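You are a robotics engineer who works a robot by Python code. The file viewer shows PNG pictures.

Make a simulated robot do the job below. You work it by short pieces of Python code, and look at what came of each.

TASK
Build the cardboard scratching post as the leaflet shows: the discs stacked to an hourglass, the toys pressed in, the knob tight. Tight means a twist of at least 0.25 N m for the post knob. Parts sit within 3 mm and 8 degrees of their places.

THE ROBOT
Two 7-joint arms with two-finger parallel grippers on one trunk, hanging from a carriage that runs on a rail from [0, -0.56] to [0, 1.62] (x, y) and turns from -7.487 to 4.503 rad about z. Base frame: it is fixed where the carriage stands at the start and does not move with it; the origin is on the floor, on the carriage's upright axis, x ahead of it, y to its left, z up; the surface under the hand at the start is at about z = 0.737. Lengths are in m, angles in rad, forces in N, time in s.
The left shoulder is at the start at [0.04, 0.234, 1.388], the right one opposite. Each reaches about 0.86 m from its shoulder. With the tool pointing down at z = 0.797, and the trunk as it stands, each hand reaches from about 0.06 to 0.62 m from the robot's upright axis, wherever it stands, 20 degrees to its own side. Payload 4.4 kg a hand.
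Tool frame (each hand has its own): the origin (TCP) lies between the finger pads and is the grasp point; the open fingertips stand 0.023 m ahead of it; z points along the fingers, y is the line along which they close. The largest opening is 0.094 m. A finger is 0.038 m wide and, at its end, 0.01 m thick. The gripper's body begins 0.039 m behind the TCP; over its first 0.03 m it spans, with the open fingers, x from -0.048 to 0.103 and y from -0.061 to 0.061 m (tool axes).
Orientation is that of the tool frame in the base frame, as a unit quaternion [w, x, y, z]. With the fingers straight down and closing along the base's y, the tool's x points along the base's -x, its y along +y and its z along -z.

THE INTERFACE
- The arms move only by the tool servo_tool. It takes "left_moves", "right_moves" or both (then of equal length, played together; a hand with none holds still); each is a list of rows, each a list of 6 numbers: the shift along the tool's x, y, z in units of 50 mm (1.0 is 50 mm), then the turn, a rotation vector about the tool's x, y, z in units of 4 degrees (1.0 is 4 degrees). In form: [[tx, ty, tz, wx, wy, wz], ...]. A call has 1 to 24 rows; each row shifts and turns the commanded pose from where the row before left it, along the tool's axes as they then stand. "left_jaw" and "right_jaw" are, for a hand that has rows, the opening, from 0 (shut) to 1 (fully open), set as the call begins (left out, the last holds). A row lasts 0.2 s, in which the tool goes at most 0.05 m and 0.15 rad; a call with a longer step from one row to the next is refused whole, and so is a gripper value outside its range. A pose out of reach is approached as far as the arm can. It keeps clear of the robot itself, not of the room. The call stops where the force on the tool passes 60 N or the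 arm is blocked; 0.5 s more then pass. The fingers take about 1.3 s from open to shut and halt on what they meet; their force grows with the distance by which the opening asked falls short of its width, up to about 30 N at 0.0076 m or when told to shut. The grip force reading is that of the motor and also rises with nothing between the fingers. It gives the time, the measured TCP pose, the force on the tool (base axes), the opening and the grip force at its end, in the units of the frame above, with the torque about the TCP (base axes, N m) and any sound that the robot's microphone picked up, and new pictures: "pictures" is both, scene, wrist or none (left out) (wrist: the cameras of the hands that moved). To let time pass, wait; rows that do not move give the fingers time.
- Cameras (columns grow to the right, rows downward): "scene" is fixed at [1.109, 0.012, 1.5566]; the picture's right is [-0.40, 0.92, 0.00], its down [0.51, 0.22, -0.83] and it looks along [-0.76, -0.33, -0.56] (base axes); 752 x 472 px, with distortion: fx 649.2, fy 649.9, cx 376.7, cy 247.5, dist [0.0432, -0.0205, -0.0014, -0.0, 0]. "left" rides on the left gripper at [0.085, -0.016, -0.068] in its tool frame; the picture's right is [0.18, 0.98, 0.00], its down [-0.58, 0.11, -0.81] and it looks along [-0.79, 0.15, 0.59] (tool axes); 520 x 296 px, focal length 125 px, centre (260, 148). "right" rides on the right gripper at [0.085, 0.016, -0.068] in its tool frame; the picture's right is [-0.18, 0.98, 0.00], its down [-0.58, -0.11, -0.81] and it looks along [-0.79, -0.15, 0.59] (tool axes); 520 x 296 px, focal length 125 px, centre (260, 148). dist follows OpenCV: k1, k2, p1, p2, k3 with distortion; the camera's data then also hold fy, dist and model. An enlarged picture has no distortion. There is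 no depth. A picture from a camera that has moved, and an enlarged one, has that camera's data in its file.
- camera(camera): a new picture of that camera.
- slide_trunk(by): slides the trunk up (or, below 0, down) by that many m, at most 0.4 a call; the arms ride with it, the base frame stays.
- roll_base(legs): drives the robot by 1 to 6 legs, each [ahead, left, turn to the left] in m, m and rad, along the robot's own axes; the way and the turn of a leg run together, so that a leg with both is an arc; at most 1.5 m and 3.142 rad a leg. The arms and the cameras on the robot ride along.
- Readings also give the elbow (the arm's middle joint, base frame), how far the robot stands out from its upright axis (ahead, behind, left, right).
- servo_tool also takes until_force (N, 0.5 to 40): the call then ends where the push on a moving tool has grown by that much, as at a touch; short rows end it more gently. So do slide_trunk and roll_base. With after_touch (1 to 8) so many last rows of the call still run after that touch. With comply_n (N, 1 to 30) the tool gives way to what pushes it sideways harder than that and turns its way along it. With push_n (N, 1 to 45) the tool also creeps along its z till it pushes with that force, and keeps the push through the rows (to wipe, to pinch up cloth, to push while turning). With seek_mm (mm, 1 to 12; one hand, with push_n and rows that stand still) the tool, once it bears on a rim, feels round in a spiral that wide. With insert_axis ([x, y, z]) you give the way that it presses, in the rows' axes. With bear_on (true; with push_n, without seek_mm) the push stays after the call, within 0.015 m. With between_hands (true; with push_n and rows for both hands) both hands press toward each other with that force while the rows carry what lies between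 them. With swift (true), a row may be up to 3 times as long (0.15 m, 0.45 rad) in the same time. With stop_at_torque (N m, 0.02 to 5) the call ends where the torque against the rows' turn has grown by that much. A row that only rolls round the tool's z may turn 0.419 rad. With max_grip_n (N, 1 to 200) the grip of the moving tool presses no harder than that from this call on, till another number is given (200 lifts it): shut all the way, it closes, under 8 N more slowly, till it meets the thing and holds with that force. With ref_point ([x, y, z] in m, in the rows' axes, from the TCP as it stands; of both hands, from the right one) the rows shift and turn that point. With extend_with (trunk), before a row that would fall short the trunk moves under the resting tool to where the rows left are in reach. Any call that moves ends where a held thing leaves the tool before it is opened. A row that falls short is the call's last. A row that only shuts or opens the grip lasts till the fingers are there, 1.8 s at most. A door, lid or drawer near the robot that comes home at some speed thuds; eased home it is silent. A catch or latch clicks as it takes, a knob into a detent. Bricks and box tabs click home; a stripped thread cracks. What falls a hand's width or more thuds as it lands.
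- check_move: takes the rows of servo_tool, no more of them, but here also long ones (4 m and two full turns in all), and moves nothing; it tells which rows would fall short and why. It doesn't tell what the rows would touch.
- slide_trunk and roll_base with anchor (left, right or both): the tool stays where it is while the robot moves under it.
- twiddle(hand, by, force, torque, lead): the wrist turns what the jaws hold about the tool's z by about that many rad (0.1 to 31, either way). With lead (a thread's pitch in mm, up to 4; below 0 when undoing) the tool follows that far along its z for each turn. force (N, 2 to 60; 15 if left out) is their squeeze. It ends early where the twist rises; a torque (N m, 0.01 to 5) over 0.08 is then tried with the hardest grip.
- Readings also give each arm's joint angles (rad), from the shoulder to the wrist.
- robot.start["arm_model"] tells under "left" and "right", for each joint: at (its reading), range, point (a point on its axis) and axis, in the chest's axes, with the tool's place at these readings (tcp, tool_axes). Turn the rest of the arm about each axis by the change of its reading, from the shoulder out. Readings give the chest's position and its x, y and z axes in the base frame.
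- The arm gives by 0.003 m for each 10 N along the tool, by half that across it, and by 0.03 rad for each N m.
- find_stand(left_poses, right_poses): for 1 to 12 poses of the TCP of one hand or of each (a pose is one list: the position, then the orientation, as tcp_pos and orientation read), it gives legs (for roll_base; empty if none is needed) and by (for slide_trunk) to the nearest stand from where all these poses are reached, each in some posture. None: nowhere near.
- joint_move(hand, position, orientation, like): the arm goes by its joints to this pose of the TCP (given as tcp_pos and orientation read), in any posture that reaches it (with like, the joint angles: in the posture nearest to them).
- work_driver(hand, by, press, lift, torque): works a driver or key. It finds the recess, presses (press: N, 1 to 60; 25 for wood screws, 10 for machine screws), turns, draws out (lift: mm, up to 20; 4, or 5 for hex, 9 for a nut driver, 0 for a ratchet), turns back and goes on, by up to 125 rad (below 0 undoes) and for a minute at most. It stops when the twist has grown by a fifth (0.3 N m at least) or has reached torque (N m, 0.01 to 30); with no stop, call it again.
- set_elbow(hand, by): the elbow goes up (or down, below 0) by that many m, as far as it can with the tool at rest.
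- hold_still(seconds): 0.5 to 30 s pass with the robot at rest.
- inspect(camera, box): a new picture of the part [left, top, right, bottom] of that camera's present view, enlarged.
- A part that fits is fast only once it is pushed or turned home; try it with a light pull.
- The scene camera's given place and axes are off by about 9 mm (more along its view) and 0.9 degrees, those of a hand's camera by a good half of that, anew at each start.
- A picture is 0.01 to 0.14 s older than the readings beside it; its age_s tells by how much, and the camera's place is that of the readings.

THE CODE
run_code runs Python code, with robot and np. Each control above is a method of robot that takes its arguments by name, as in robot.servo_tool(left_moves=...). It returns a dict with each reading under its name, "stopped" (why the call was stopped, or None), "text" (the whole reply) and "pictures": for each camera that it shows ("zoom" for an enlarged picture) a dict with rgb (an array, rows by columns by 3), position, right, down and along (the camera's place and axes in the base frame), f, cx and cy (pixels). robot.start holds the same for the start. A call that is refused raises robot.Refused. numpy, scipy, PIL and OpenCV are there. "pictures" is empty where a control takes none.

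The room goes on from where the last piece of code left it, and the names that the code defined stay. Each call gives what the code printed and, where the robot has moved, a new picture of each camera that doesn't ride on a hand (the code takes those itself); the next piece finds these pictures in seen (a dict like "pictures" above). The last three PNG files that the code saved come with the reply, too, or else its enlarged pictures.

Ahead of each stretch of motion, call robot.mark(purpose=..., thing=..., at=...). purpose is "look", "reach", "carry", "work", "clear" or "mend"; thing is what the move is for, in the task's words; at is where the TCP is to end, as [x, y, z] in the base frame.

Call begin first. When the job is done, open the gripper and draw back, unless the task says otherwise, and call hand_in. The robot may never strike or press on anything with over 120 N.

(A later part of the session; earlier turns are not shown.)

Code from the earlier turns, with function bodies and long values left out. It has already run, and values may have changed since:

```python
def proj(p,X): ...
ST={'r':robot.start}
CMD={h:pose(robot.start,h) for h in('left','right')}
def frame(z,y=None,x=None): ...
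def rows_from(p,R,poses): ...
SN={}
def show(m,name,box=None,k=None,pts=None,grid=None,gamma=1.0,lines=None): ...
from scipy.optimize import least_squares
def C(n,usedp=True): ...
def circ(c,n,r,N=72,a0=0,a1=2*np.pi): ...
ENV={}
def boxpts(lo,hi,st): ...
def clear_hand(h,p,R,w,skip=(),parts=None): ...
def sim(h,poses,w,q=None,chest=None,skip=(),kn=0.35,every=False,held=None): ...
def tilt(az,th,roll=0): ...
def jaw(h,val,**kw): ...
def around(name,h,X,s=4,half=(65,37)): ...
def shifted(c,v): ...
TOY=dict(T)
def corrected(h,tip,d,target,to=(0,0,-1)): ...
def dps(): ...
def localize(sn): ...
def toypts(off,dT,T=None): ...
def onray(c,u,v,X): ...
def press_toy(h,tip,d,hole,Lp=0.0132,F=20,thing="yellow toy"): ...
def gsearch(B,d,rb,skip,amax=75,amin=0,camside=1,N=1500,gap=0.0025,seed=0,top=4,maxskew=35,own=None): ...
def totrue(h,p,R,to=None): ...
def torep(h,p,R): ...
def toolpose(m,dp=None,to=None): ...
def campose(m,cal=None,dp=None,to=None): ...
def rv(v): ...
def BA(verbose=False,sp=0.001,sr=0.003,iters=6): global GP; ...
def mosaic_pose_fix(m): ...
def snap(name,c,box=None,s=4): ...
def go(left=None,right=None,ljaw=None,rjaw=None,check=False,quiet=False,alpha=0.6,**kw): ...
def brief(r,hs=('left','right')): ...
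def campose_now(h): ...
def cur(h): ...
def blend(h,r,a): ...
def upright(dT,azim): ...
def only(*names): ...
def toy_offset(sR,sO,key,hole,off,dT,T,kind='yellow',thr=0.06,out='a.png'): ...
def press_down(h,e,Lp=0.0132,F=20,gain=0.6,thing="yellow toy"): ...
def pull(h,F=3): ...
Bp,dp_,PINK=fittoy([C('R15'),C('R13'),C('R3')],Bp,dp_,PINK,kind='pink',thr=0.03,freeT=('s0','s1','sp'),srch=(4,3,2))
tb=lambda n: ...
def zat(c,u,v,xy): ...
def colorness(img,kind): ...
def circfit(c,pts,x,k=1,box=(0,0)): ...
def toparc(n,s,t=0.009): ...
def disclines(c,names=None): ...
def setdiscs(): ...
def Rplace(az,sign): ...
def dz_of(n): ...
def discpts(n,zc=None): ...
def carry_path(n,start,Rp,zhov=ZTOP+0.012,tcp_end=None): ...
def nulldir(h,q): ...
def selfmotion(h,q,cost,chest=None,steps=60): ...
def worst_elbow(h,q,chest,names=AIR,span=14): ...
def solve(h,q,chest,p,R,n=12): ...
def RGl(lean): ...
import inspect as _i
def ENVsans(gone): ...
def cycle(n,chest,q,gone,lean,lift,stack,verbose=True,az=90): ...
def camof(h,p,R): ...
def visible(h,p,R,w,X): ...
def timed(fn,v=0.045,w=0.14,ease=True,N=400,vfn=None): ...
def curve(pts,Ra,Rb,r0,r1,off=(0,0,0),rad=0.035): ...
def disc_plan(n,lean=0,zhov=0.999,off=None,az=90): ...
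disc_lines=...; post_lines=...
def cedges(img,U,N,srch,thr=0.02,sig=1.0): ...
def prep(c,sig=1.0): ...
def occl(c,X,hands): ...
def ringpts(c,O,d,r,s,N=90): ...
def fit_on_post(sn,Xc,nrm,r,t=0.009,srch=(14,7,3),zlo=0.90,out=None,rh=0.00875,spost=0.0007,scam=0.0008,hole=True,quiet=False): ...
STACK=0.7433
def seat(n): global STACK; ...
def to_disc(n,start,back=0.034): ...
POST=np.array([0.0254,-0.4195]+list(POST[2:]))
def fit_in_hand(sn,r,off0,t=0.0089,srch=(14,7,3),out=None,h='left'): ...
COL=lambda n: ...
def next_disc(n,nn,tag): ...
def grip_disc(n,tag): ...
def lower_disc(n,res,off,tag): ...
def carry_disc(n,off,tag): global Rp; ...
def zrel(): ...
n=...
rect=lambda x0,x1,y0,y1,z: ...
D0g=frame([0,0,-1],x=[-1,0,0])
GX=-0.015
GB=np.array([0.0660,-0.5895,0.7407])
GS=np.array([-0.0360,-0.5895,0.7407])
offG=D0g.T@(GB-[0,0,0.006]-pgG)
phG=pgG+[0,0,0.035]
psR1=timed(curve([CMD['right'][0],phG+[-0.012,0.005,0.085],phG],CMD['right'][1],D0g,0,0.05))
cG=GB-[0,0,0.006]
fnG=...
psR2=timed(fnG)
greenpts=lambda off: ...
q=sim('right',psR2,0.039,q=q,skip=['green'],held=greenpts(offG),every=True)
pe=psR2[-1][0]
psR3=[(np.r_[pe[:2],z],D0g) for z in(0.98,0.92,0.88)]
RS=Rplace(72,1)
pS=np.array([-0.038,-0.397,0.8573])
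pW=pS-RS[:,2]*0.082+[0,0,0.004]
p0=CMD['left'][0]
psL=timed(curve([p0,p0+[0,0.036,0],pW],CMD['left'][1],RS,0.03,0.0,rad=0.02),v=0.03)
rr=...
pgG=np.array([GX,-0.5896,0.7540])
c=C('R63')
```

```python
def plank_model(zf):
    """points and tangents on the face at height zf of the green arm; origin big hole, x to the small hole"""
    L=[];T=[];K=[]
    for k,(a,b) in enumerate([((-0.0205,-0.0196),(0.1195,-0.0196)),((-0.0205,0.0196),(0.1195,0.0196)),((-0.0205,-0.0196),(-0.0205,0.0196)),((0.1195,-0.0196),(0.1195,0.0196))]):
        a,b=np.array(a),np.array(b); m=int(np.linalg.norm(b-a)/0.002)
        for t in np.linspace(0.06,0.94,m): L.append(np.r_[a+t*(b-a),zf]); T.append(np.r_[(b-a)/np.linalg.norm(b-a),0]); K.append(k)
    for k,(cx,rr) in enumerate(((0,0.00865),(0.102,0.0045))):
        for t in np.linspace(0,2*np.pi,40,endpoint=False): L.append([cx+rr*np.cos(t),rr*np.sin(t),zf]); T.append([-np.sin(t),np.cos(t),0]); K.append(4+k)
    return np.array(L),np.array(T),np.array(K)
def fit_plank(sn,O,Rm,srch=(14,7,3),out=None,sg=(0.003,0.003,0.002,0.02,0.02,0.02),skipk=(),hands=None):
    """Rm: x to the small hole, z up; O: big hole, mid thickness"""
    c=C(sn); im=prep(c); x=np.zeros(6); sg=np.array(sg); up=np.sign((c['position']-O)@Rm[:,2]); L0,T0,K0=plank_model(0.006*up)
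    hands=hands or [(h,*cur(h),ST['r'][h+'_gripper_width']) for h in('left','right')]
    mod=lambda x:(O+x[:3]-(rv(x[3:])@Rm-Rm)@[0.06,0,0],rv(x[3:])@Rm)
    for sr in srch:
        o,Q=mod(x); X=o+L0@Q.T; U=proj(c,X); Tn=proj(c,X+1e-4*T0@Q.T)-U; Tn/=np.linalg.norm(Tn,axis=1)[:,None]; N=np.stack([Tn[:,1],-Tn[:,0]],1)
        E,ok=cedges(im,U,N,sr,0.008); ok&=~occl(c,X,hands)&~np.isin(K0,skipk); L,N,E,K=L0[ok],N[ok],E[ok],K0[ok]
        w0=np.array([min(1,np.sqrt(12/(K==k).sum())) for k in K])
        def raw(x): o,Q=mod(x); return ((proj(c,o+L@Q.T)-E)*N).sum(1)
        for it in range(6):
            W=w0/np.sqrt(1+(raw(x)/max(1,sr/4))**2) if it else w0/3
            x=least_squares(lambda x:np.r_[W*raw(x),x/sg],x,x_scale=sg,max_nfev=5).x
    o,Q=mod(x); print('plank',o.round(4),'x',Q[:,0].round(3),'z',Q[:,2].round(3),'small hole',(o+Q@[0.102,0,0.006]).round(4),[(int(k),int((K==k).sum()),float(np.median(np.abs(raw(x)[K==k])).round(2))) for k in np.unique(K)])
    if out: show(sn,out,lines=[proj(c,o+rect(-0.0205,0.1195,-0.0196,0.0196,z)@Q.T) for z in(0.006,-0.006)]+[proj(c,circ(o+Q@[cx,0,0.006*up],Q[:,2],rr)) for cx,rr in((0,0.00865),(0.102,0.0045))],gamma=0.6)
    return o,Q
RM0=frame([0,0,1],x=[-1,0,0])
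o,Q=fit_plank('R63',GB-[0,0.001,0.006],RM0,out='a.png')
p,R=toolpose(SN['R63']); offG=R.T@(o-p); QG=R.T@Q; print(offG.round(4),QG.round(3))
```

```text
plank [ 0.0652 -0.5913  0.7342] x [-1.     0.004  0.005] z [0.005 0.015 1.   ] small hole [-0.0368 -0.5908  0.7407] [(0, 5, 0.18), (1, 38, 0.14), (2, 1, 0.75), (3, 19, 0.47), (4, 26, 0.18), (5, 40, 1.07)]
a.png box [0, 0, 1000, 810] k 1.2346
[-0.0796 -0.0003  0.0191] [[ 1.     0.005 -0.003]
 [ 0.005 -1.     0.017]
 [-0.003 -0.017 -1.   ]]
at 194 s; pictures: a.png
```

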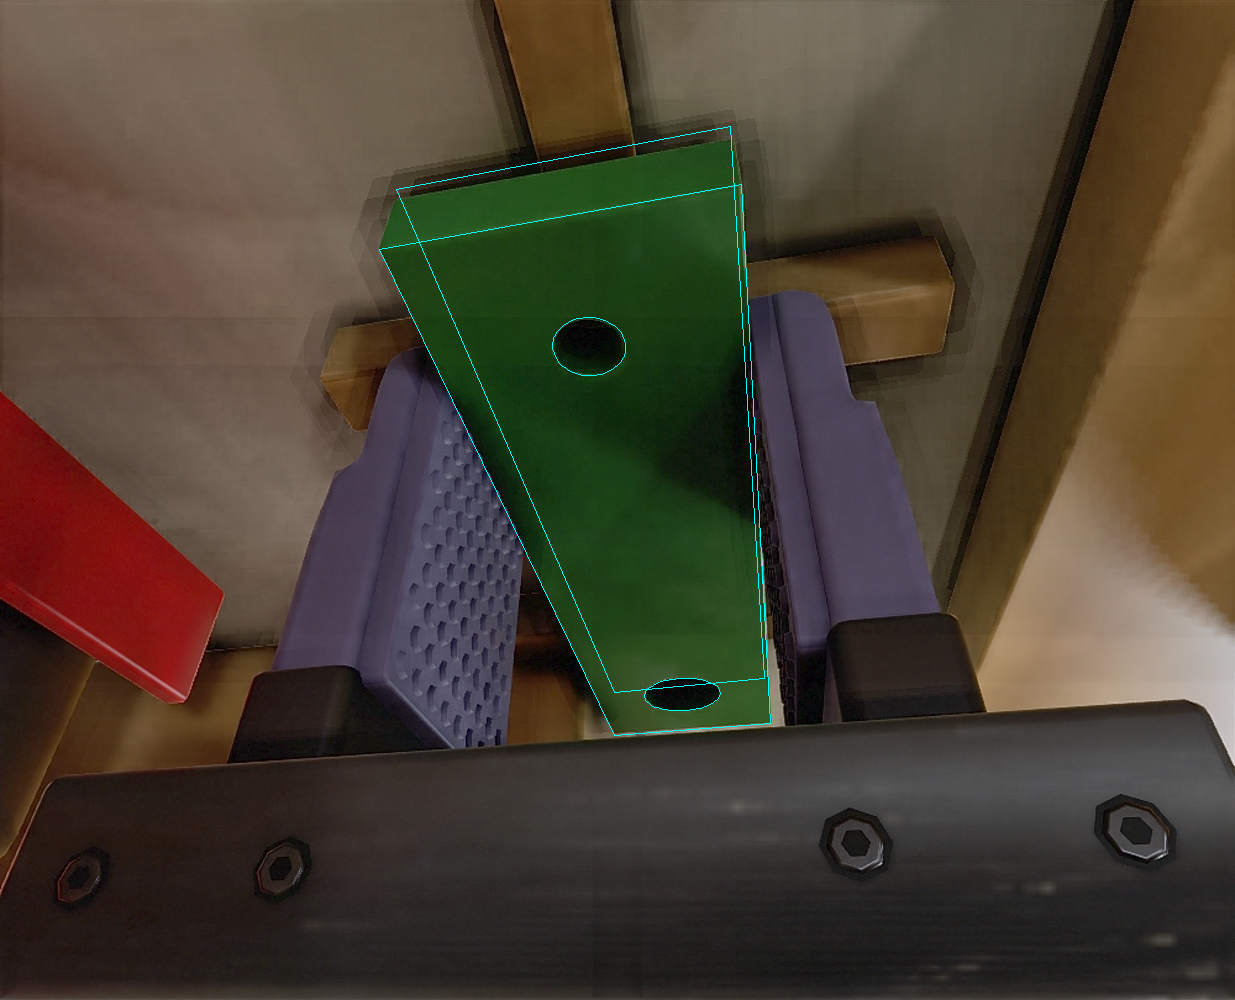

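```python
exec(_i.getsource(fit_plank).replace('0.006','0.005'))
offG=np.array([-0.0796,-0.0003,0.0181]); ENV.pop('green',None)
greenpts=lambda off: boxpts([-0.0205,-0.0196,-0.005],[0.1195,0.0196,0.005],0.004)+off
RT=rv([0,0,np.radians(14)])@D0g
p0,R0=CMD['right']; cG=p0+R0@offG
fnG=curve([cG,cG+[-0.002,0.003,0.05],cG+[-0.010,0.015,0.12],[0.030,-0.475,1.025],[POST[0],POST[1],1.032],[POST[0],POST[1],1.016]],R0,RT,0.12,0.03,offG,rad=0.03)
psR2=timed(fnG)
q=sim('right',psR2,0.039,held=greenpts(offG),skip=['leaflet'],kn=0.2)
pe=psR2[-1][0]
rr=robot.check_move(right_moves=rows_from(*CMD['right'],psR2+[(np.r_[POST[:2],0.86]-D0g@offG,D0g)])); print(rr['text'])
if 'every row is in reach' in rr['text']:
    robot.mark(purpose='carry',thing='green arm',at=[float(a) for a in np.r_[POST[:2],0.8563]-D0g@offG])
    r=go(right=psR2)
    p,R=cur('right'); Xc=p+R@offG; print(Xc.round(4))
    around('R64','right',Xc+[-0.02,0,-0.01],s=6,half=(50,45)); around('L64','left',Xc+[-0.02,0,-0.02],s=6,half=(70,45))
    for s_,f_ in(('R64','a.png'),('L64','b.png')):
        c=C(s_); Q=R@QG
        show(s_,f_,lines=[proj(c,Xc+rect(-0.0205,0.1195,-0.0196,0.0196,z)@Q.T) for z in(0.005,-0.005)]+[proj(c,circ(Xc+[0,0,z],[0,0,1],0.00865)) for z in(0.005,-0.005)]+post_lines(c),gamma=0.7)
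```

```text
right 10 rows; ikerr 0.0000 maxdq 0.14 lim 0.06 q [ 0.82  1.35 -1.19  2.45  1.2  -1.46 -0.03] elb [-0.373 -0.478  1.242] [(7.0, 'held', 'post', 9), (11.7, 'held', 'stand', 0), (30.9, 'body', 'TBR', 0), (33.0, 'box', 'stand', 0), (33.0, 'f+', 'base', 0), (37.1, 'held', 'table', 0), (37.3, 'f-', 'table', 0)]
every row is in reach
right err mm [-0.8  0.2 -1.5] deg [-0.05 -0.02 -0.07]
t 196.1 stopped: None
  right [-0.0527 -0.4387  1.0326] z [ 0.001 -0.    -1.   ] y [-0.242  0.97  -0.   ] F [-0.4, 0.3, -0.6] M [0.01, 0.01, -0.02] w 0.039 g 29.8 elb [-0.3734, -0.4825, 1.2495] q [0.909, 1.356, -1.29, 2.452, 1.197, -1.443, -0.019]
[ 0.0246 -0.4195  1.0145]
a.png box [0, 0, 601, 540] k 1.8519
b.png box [0, 0, 841, 541] k 1.6647
at 196 s; pictures: scene, a.png, b.png
```

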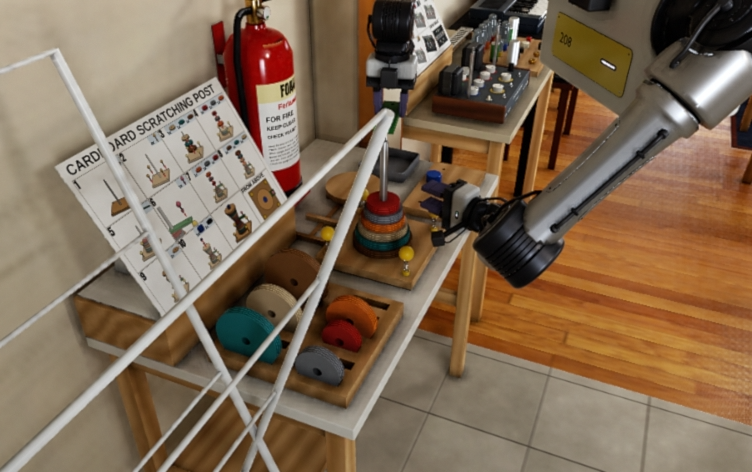

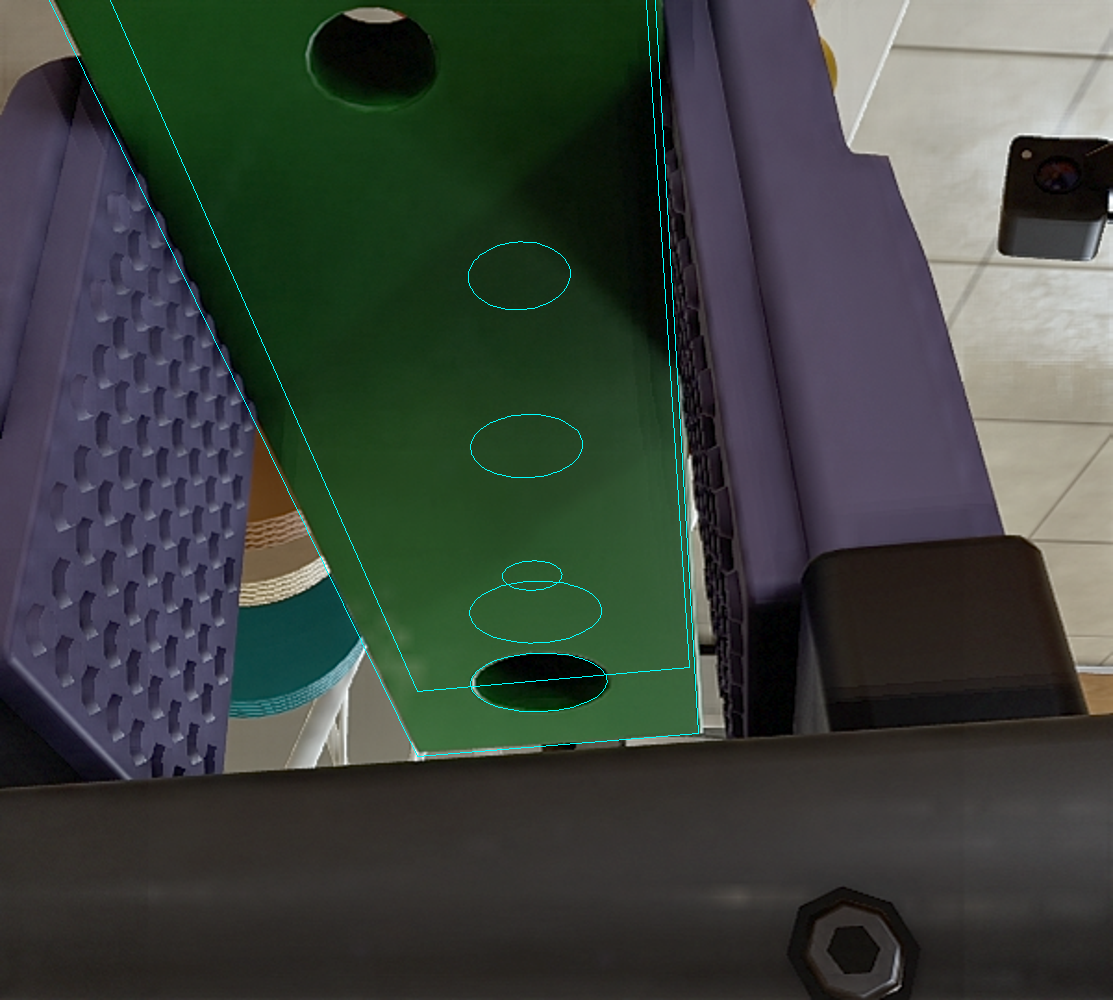

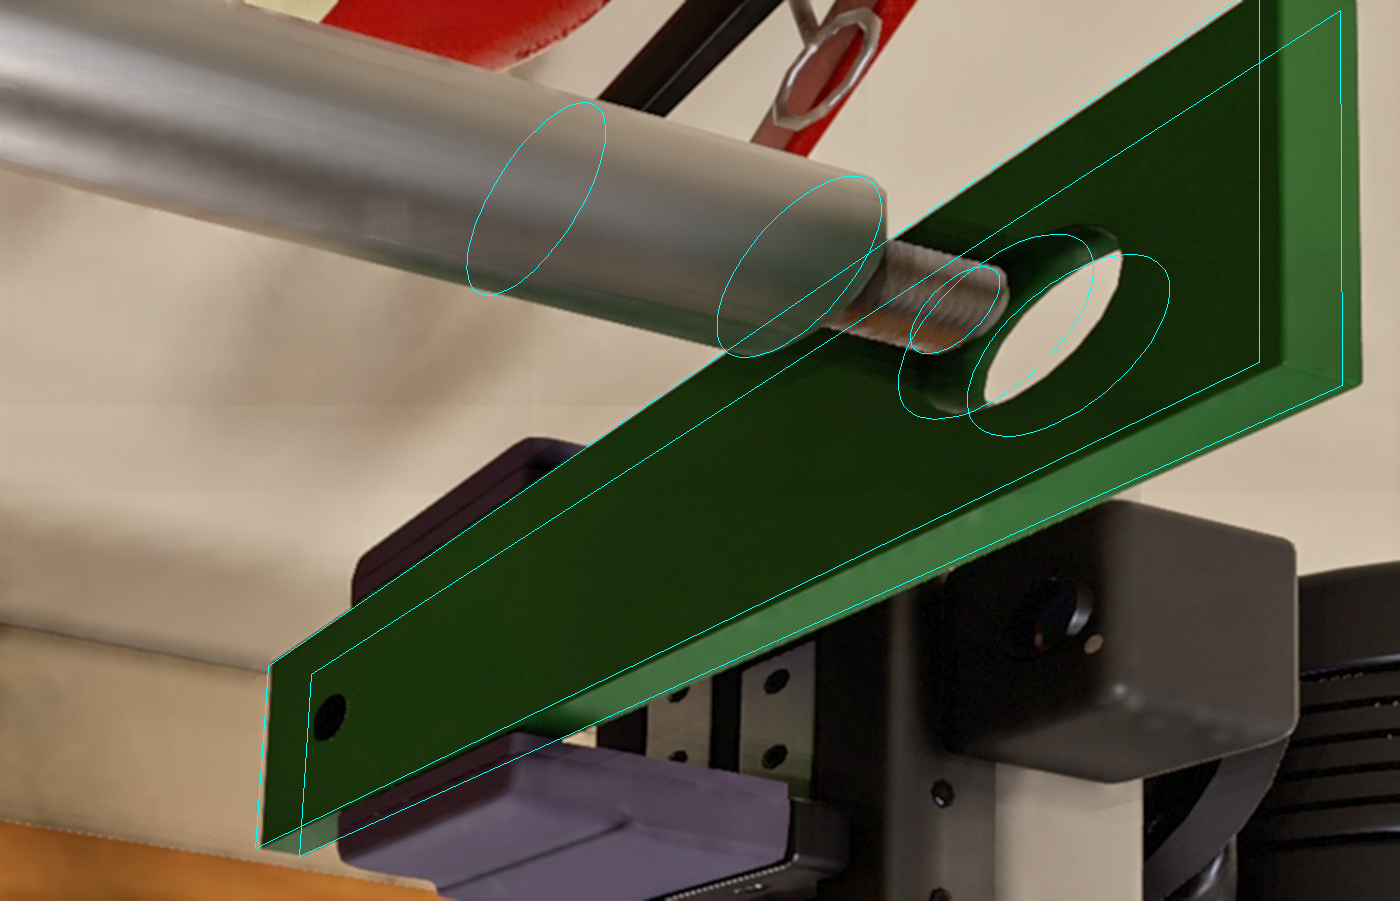

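```python
o,Q=fit_plank('L64',Xc,R@QG,srch=(18,8,3),out='a.png',sg=(0.001,0.001,0.0012,0.01,0.01,0.005))
print(((o[:2]-POST[:2])*1000).round(2))
```

```text
plank [ 0.0258 -0.4187  1.0148] x [-0.971 -0.241  0.001] z [0.001 0.001 1.   ] small hole [-0.0732 -0.4433  1.0199] [(0, 42, 0.22), (1, 34, 0.18), (2, 18, 0.14), (3, 19, 0.07), (4, 35, 1.47), (5, 40, 0.45)]
a.png box [0, 0, 841, 541] k 1.6647
[0.37 0.88]
at 196 s; pictures: a.png
```

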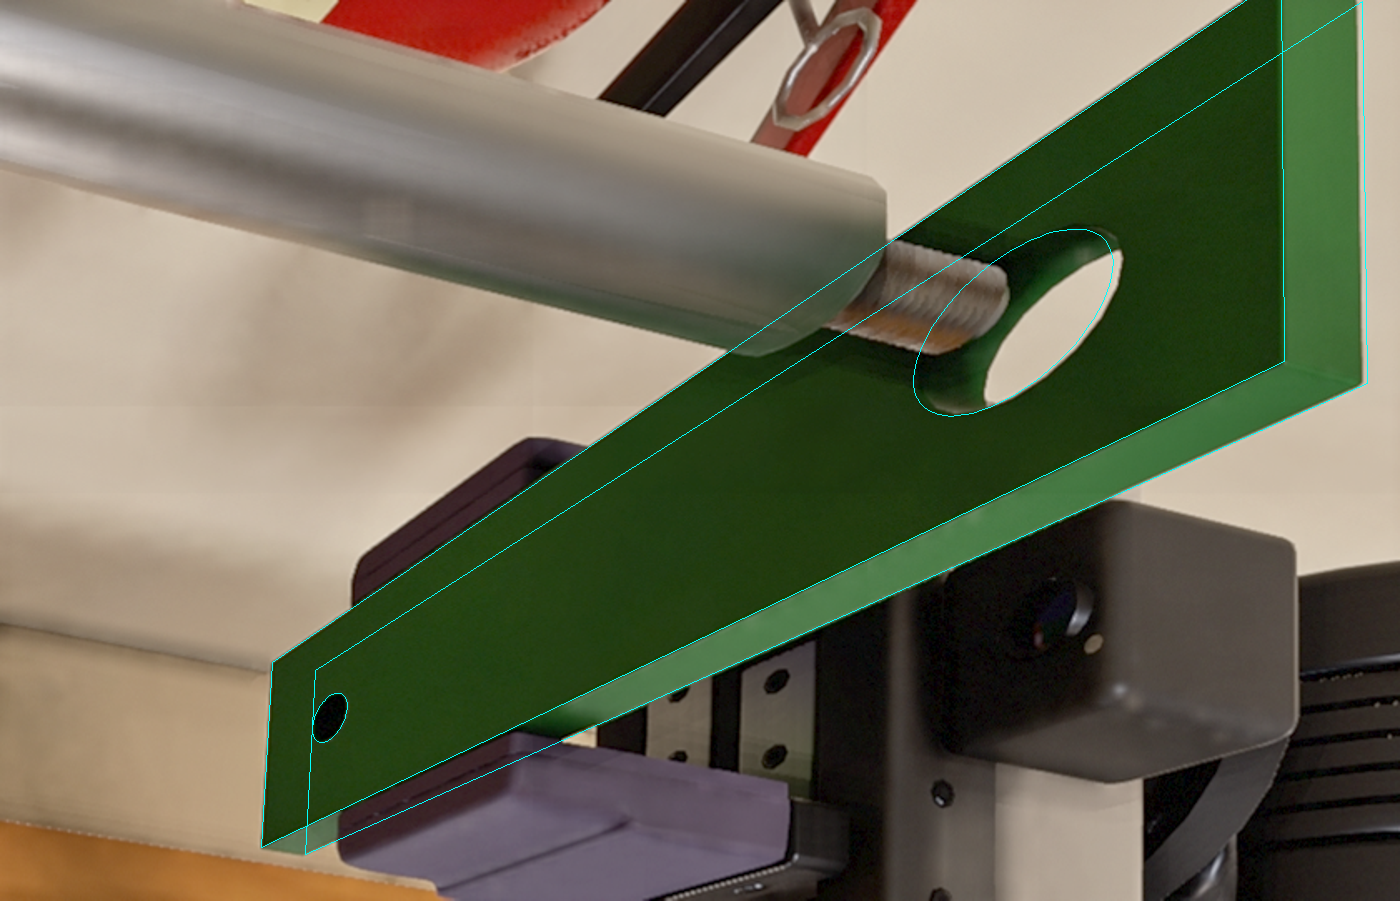

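```python
p0=CMD['right'][0]; xy=p0[:2]+[-0.0003,-0.0004]
ps=[(np.r_[xy,z],RT) for z in np.linspace(p0[2],p0[2]-0.037,6)[1:]]
r=go(right=ps,until_force=8,alpha=0.3)
if not r['stopped']:
    c0=ps[-1][0]+RT@offG; F=np.array(r['right_wrist_force'][:2]); c1=np.r_[0.5*(c0[:2]+POST[:2])+np.where(np.abs(F)>1.2,F*0.0002,0),0.8613]
    ps=timed(curve([c0,c1],RT,D0g,0.0,0.02,offG),v=0.03)
    sim('right',ps,0.039,held=greenpts(offG),skip=['post'])
    r=go(right=ps,alpha=0.2)
    print(c0.round(4),c1.round(4))
snap('L65','left',[160,0,400,150],s=5); c=C('L65'); p,R=cur('right'); Xc=p+R@offG; Q=R@QG
show('L65','a.png',lines=[proj(c,Xc+rect(-0.0205,0.1195,-0.0196,0.0196,z)@Q.T) for z in(0.005,-0.005)],gamma=0.7); print(Xc.round(4),Q[:,0].round(3))
```

```text
right err mm [ 0.5  0.4 -1.3] deg [ 0.09 -0.03 -0.08]
t 197.9 stopped: None
  right [-0.0509 -0.4384  0.9954] z [ 0.     0.002 -1.   ] y [-0.242  0.97   0.002] F [-0.1, 0.1, -1.2] M [-0.03, 0.02, 0.01] w 0.039 g 30.3 elb [-0.3678, -0.4769, 1.2318] q [0.838, 1.326, -1.335, 2.4, 1.098, -1.381, -0.023]
right 5 rows; ikerr 0.0000 maxdq 0.09 lim 0.13 q [ 0.56  1.19 -1.35  2.21  0.82 -1.23  0.24] elb [-0.352 -0.469  1.169] [(5.0, 'held', 's_red1', 4), (23.0, 'held', 's_grey1', 4), (23.1, 'f+', 's_grey1', 4), (23.1, 'f-', 's_grey1', 4), (29.0, 'f-', 's_red1', 4), (29.1, 'f+', 's_red1', 4), (41.0, 'held', 's_orange2', 4)]
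right err mm [ 0.9 -0.7 -0.2] deg [-0.13 -0.17 -0.02]
t 199.3 stopped: None
  right [-0.0536 -0.4207  0.8797] z [ 0.003 -0.002 -1.   ] y [ 0.     1.    -0.002] F [0.4, 0.7, 0.0] M [-0.01, -0.03, 0.03] w 0.039 g 30.1 elb [-0.3492, -0.4746, 1.1802] q [0.649, 1.192, -1.457, 2.211, 0.819, -1.204, 0.271]
[ 0.0246 -0.4199  0.9781] [ 0.025  -0.4197  0.8613]
a.png box [0, 0, 1200, 750] k 1.1667
[ 0.0259 -0.4205  0.8613] [-1.     0.005  0.   ]
at 199 s; pictures: scene, a.png
```

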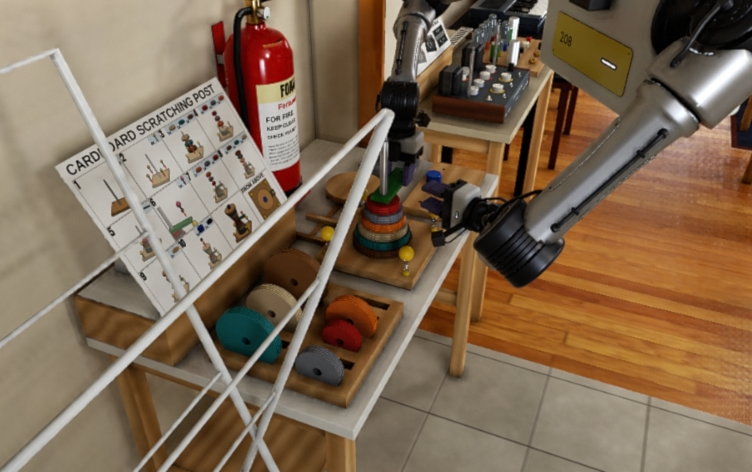

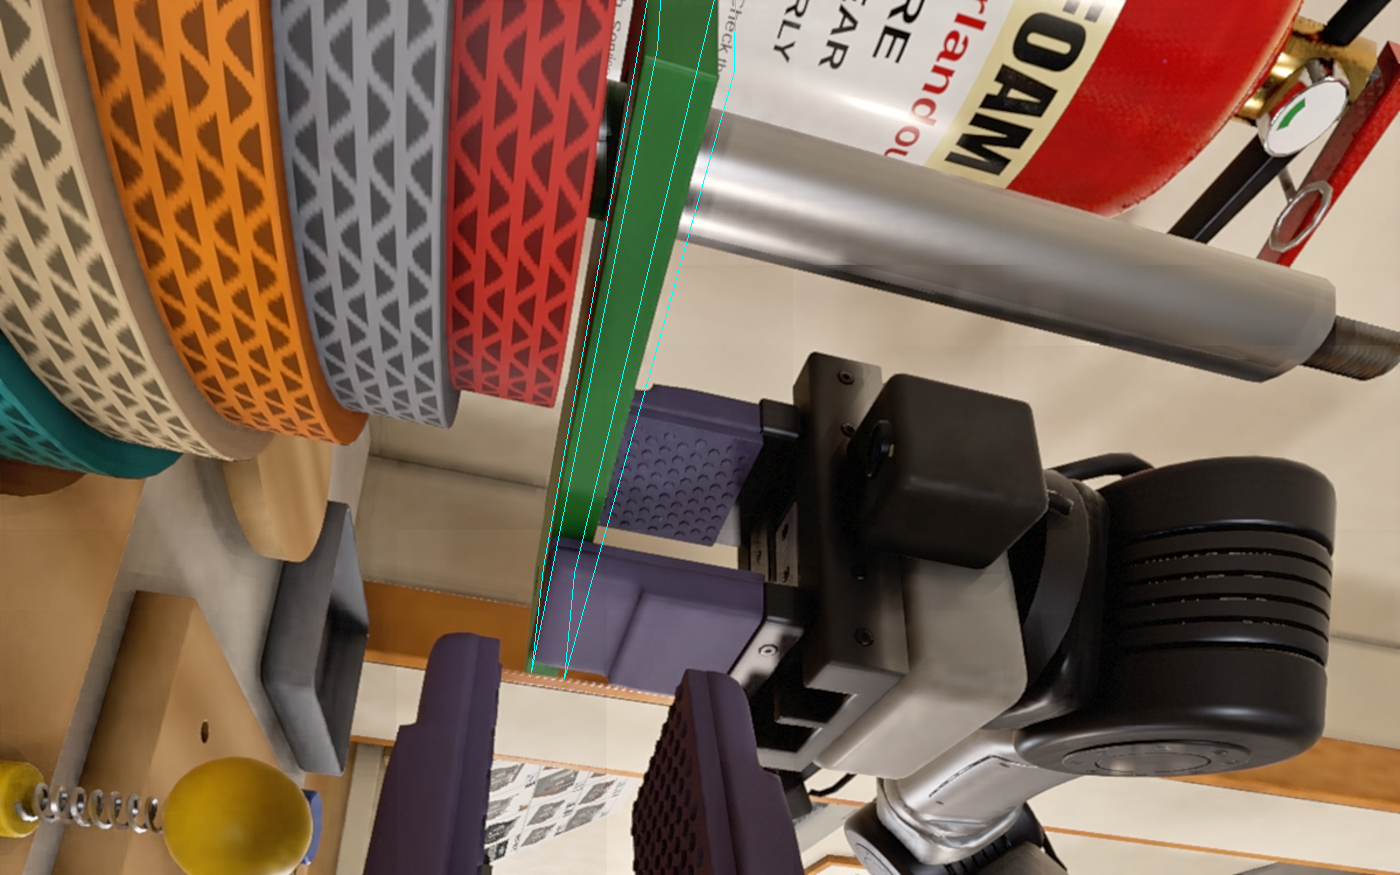

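```python
p0=CMD['right'][0]
r=go(right=[(p0+[0,0,-0.002],D0g),(p0+[0,0,-0.004],D0g),(p0+[0,0,-0.006],D0g)],until_force=2,alpha=0.3)
print(PINK,TOY)
```

```text
right err mm [ 0.7 -0.5  5.4] deg [-0.12 -0.16 -0.  ]
t 200.3 stopped: stopped in row 2 (right hand): the force on the tool changed by as much as was asked; the commanded pose now l
  right [-0.0536 -0.4207  0.8793] z [ 0.003 -0.002 -1.   ] y [ 0.     1.    -0.002] F [-0.3, 0.3, 1.0] M [0.0, -0.01, 0.01] w 0.039 g 29.8 elb [-0.3453, -0.4746, 1.1761] q [0.649, 1.192, -1.457, 2.21, 0.819, -1.203, 0.269]
{'rb': 0.0129, 'rc': 0.0079, 's0': 0.0277, 's1': 0.0357, 'rp': 0.0039, 'sp': 0.0452} {'rb': np.float64(0.01491511409562659), 'rc': np.float64(0.007756423404974427), 's0': np.float64(0.04327309862736071), 's1': np.float64(0.05156133002022393), 'rp': np.float64(0.0037794388399776343), 'sp': np.float64(0.06481447363706816)}
at 200 s; pictures: scene
```

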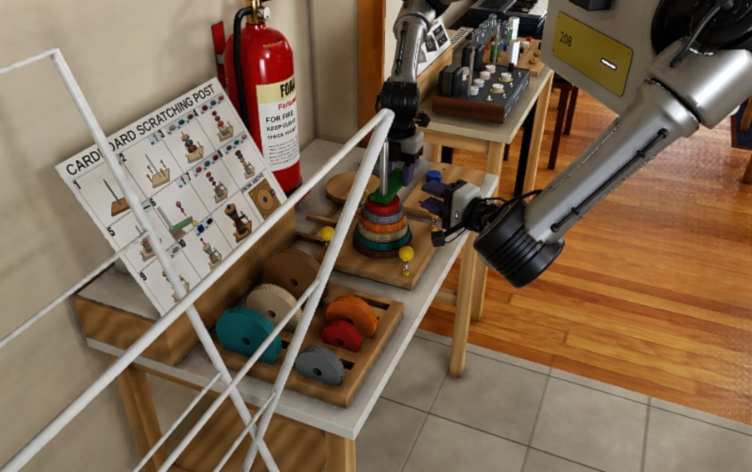

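```python
snap('L66','left',[230,0,330,90],s=6); c=C('L66'); p,R=cur('right'); Xc=p+R@offG; Q=R@QG
show('L66','a.png',lines=[proj(c,circ(np.r_[POST[:2],z],[0,0,1],0.008)) for z in(0.8513,0.8563)],gamma=0.7); print(Xc.round(4),c['position'])
```

```text
a.png box [0, 0, 600, 540] k 1.8519
[ 0.0259 -0.4204  0.8609] [ 0.0987 -0.2775  0.8442]
at 200 s; pictures: a.png
```

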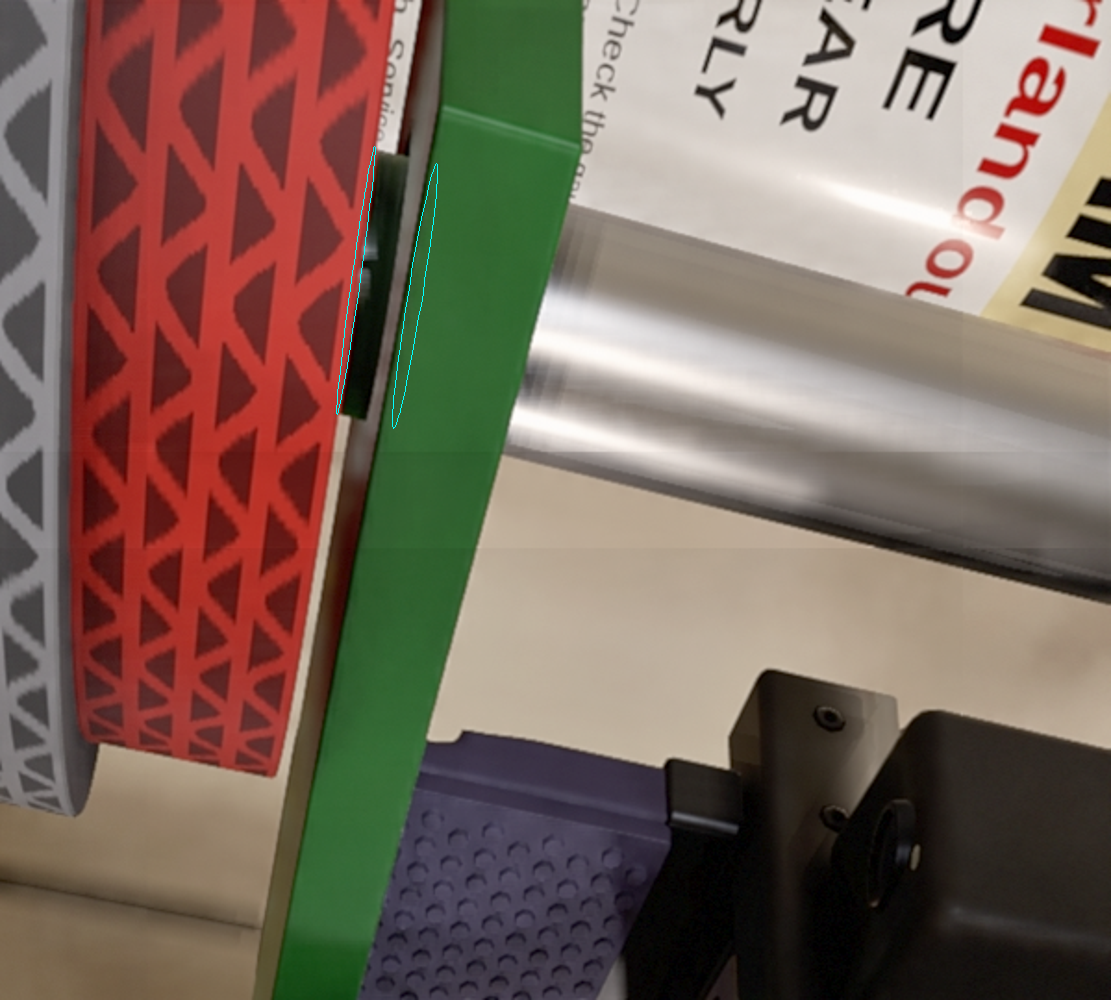

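```python
p0=CMD['right'][0]
r=go(right=[(p0+[0,0,-0.0025],D0g),(p0+[0,0,-0.0037],D0g)],alpha=0.3)
snap('L67','left',[230,0,330,90],s=6); show('L67','a.png',gamma=0.7,k=1.2)
if r['right_wrist_force'][2]>0.3 or True:
    robot.mark(purpose='clear',thing='green arm',at=[-0.06,-0.42,0.92])
    r=jaw('right',0.55)
    snap('L68','left',[200,0,360,150],s=5); show('L68','b.png',gamma=0.7)
    snap('R68','right',[160,60,360,222],s=5)
    o,Q=fit_plank('R68',np.r_[POST[:2],0.8563],RM0,srch=(25,12,5,3),sg=(0.001,0.001,0.003,0.03,0.1,0.03),out='c.png')
```

```text
right err mm [-0.8  0.7 -0.8] deg [-0.15 -0.15 -0.01]
t 200.9 stopped: None
  right [-0.0544 -0.4195  0.8743] z [ 0.003 -0.002 -1.   ] y [ 0.     1.    -0.002] F [-0.6, -1.2, 0.3] M [0.0, 0.0, 0.02] w 0.039 g 30.2 elb [-0.3455, -0.477, 1.1775] q [0.644, 1.187, -1.459, 2.201, 0.813, -1.196, 0.269]
a.png box [0, 0, 600, 540] k 1.2
t 201.7 stopped: None
  right [-0.0543 -0.4196  0.8744] z [ 0.003 -0.002 -1.   ] y [ 0.     1.    -0.002] F [0.2, 0.5, -0.9] M [-0.01, 0.0, 0.0] w 0.0521 g 0.1 elb [-0.3455, -0.477, 1.1775] q [0.644, 1.187, -1.459, 2.201, 0.813, -1.196, 0.267]
b.png box [0, 0, 800, 750] k 1.3333
plank [ 0.0265 -0.4189  0.8586] x [-1.    -0.005 -0.01 ] z [-0.01  -0.029  1.   ] small hole [-0.0755 -0.4195  0.8626] [(0, 55, 0.39), (1, 55, 1.87), (4, 8, 0.59), (5, 7, 1.2)]
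c.png box [0, 0, 1000, 810] k 1.2346
at 202 s; pictures: scene, a.png, b.png, c.png
```

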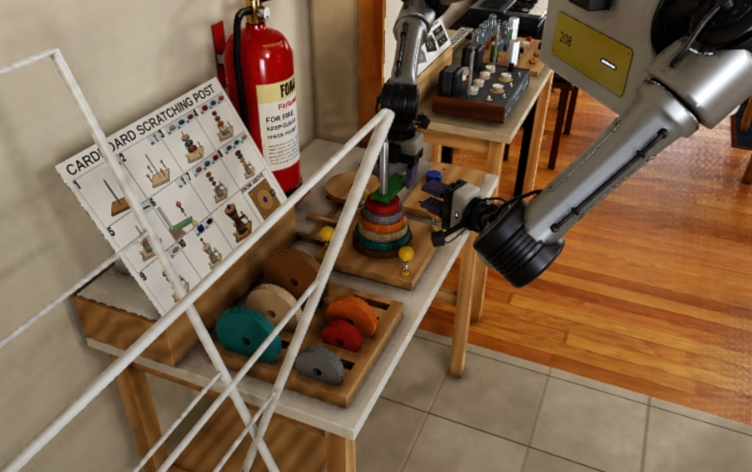

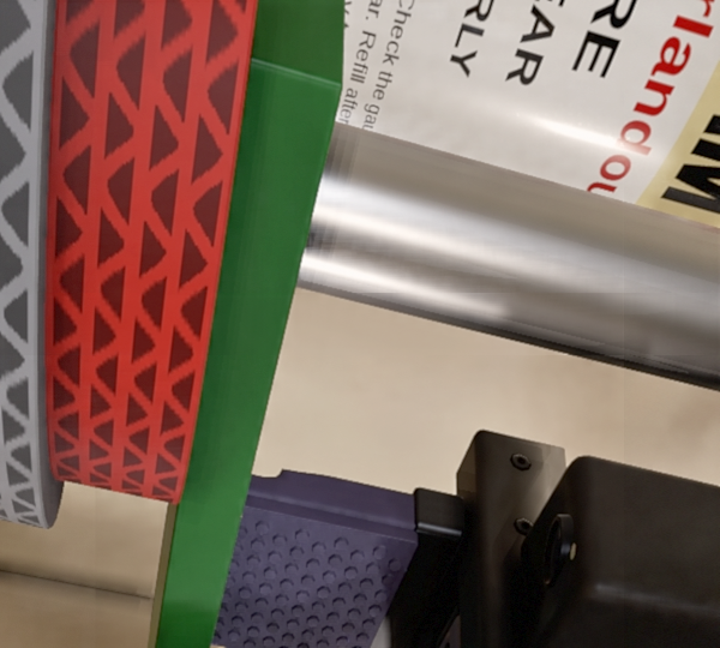

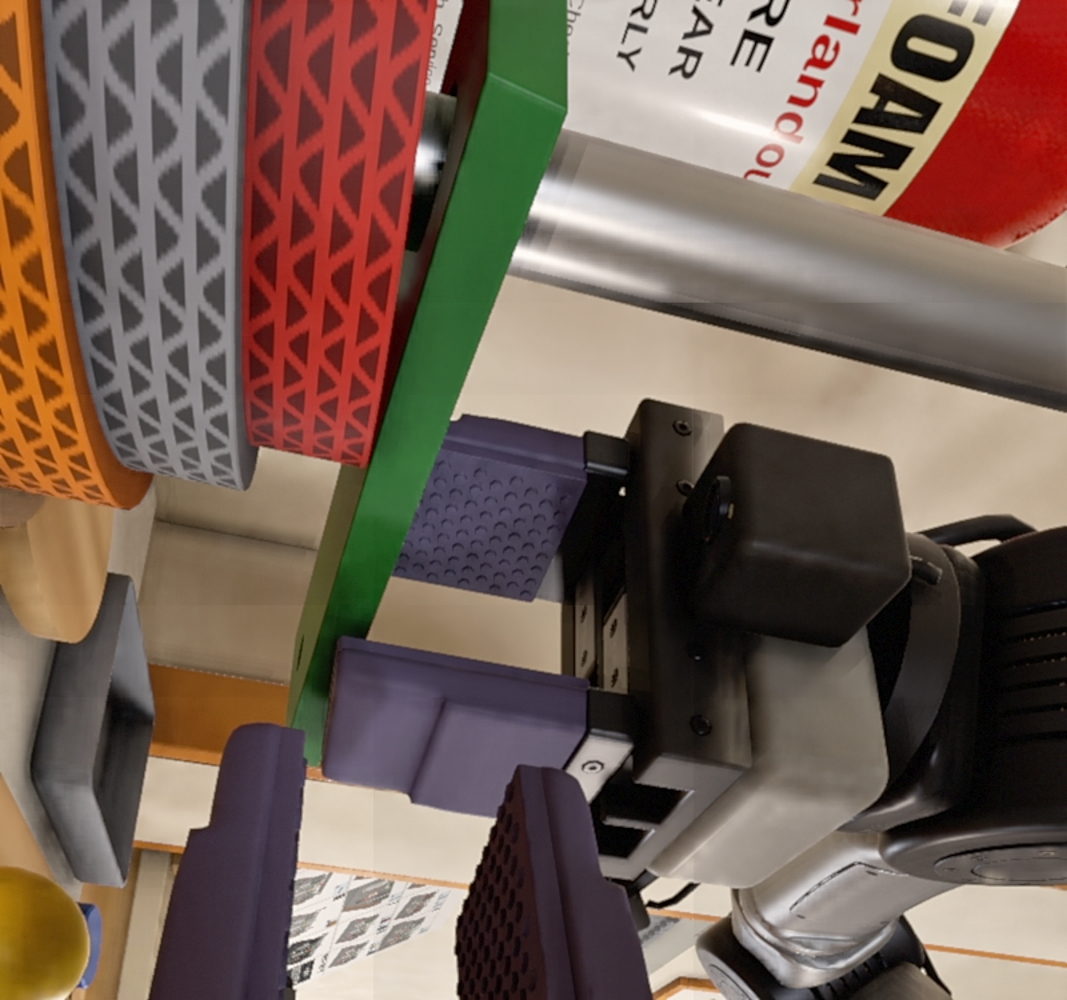

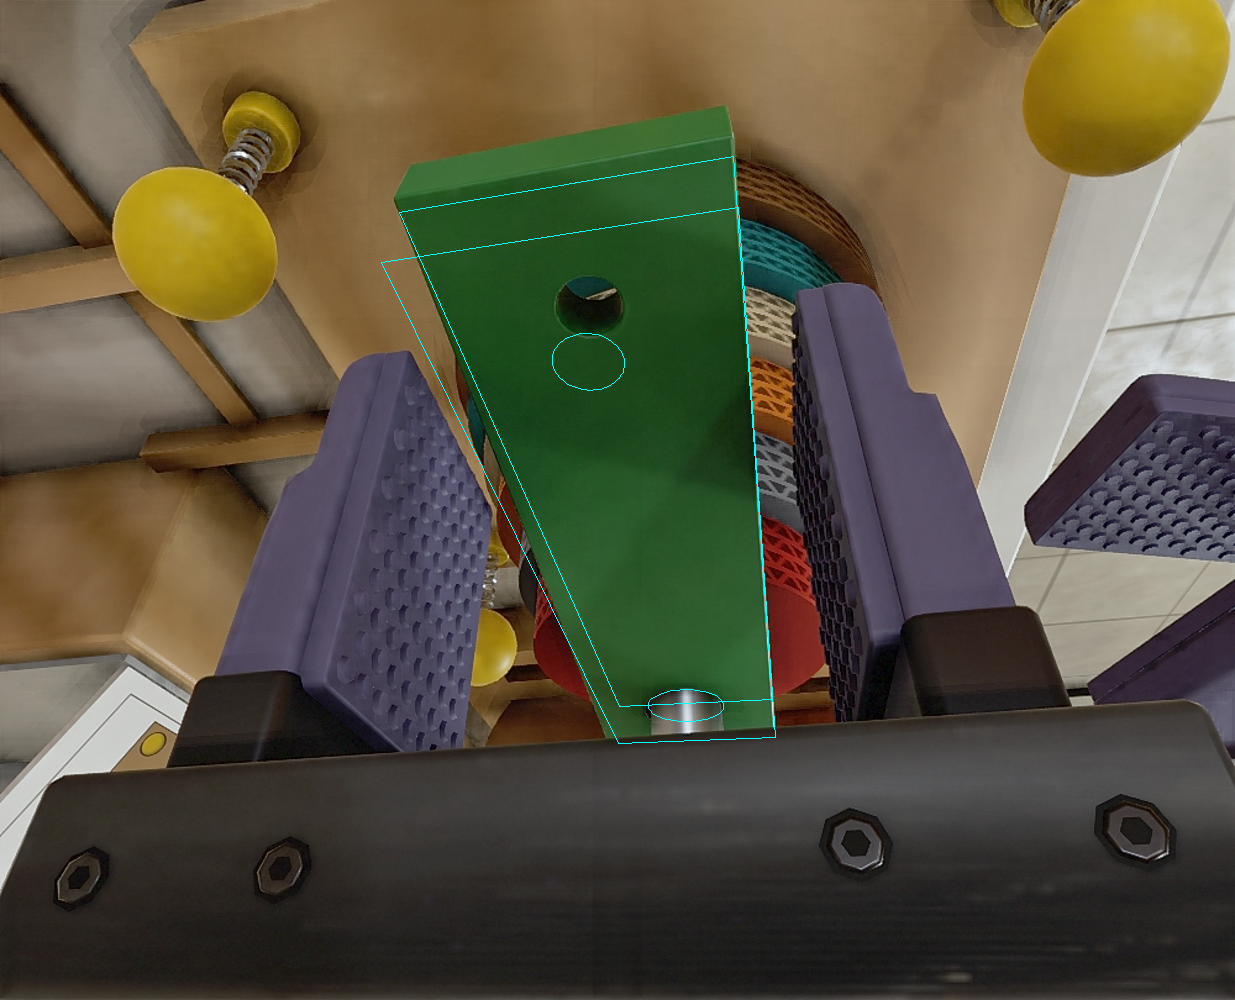

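```python
Qd=rv([0,-np.radians(8),0])@RM0; print(Qd[:,0])
o,Q=fit_plank('R68',np.r_[POST[:2],0.8605],Qd,srch=(25,12,5,3),sg=(0.001,0.001,0.003,0.03,0.1,0.03),out='c.png')
def plankenv(o,Q):
    def f(P):
        L=np.abs((P-o)@Q-[0.0495,0,0])-[0.07,0.0196,0.005]; return np.linalg.norm(np.maximum(L,0),axis=1)+np.minimum(L.max(1),0)
    return f
ENV['garm']=plankenv(o,Q)
BP=np.array([-0.1886,-0.3337,0.7754]); RPk=tilt(180,30); pPk=BP-RPk[:,2]*0.008; hPk=pPk-RPk[:,2]*0.034
p0,R0=CMD['right']
psR=timed(curve([p0,p0+[-0.003,0,0.028],[-0.14,-0.385,0.895],hPk-RPk[:,2]*0.025,hPk],R0,RPk,0.04,0.02,rad=0.02))
q=sim('right',psR+[(pPk,RPk)],0.045,every=True)
for az,x_,y_,z_ in[(72,-0.038,-0.397,0.854),(70,-0.039,-0.397,0.854),(68,-0.040,-0.396,0.854),(70,-0.039,-0.397,0.857)]:
    print(az,[(round(d*1000,1),a,b) for d,a,b in clear_hand('left',np.array([x_,y_,z_]),Rplace(az,1),0.0287)[:6]])
```

```text
[-0.9903  0.     -0.1392]
plank [ 0.0246 -0.4193  0.8605] x [-0.994  0.001 -0.11 ] z [-0.11   0.014  0.994] small hole [-0.0774 -0.4191  0.8543] [(0, 55, 0.46), (1, 60, 0.3), (3, 19, 0.23), (4, 7, 0.23), (5, 40, 0.98)]
c.png box [0, 0, 1000, 810] k 1.2346
0 [-0.061 -0.418  0.897] [ 0.65  1.23 -1.43  2.27  0.84 -1.23  0.27] [-0.356 -0.475  1.188] 0.0 [(0.015, 'f-', 'garm'), (0.016, 'f+', 'garm')]
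1 [-0.097 -0.403  0.899] [ 0.55  1.36 -1.43  2.34  0.75 -1.07  0.28] [-0.391 -0.458  1.217] 0.0 [(0.023, 'f-', 'garm'), (0.03, 'f+', 'garm')]
2 [-0.135 -0.387  0.894] [ 0.43  1.48 -1.46  2.36  0.59 -0.82  0.33] [-0.419 -0.441  1.251] 0.0 [(0.028, 'f-', 'garm'), (0.045, 'f+', 'garm')]
3 [-0.166 -0.369  0.876] [ 0.29  1.54 -1.5   2.32  0.3  -0.56  0.5 ] [-0.431 -0.431  1.267] 0.0 [(0.047, 'f-', 'garm'), (0.06, 'f+', 'pink')]
4 [-0.195 -0.351  0.854] [ 0.18  1.54 -1.55  2.23 -0.22 -0.37  0.92] [-0.436 -0.426  1.268] 0.0 [(0.039, 'f+', 'pink'), (0.052, 'f-', 'pink')]
5 [-0.217 -0.334  0.826] [ 0.04  1.5  -1.54  2.11 -0.91 -0.33  1.54] [-0.437 -0.422  1.249] 0.0 [(0.029, 'f+', 'pink'), (0.029, 'f-', 'pink')]
6 [-0.21  -0.334  0.812] [ 0.04  1.45 -1.52  2.08 -0.86 -0.33  1.49] [-0.434 -0.42   1.233] 0.0 [(0.016, 'f+', 'pink'), (0.016, 'f-', 'pink')]
7 [-0.193 -0.334  0.782] [ 0.05  1.36 -1.51  2.01 -0.76 -0.32  1.39] [-0.426 -0.417  1.2  ] 0.0 [(0.009, 'f+', 'pink'), (0.01, 'f-', 'pink')]
right 8 rows; ikerr 0.0000 maxdq 0.69 lim 0.15 q [ 0.05  1.36 -1.51  2.01 -0.76 -0.32  1.39] elb [-0.426 -0.417  1.2  ] [(9.5, 'f+', 'pink', 7), (9.5, 'f-', 'pink', 7), (13.7, 'f+', 'pboard', 7), (13.7, 'f-', 'pboard', 7), (15.3, 'f-', 'garm', 0), (16.2, 'f+', 'garm', 0), (19.1, 'cam', 'knob', 7)]
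72 [(2.1, 'body', 'TFR'), (6.0, 'f-', 'garm'), (6.4, 'cam', 'TFL'), (7.3, 'f-', 's_grey1'), (7.5, 'cam', 's_orange2'), (7.8, 'f+', 'garm')]
70 [(3.0, 'body', 'TFR'), (4.7, 'cam', 's_orange2'), (5.8, 'f-', 'garm'), (7.9, 'f+', 'garm'), (7.9, 'cam', 'TFL'), (8.3, 'f-', 's_grey1')]
68 [(2.7, 'cam', 's_orange2'), (3.9, 'body', 'TFR'), (5.7, 'f-', 'garm'), (8.0, 'f+', 'garm'), (8.7, 'cam', 's_grey1'), (8.7, 'body', 's_tan1')]
70 [(2.9, 'f-', 'garm'), (4.7, 'cam', 's_orange2'), (4.8, 'body', 'TFR'), (8.3, 'f-', 's_grey1'), (10.0, 'body', 's_orange2'), (10.5, 'cam', 'TFL')]
at 202 s; pictures: c.png
```

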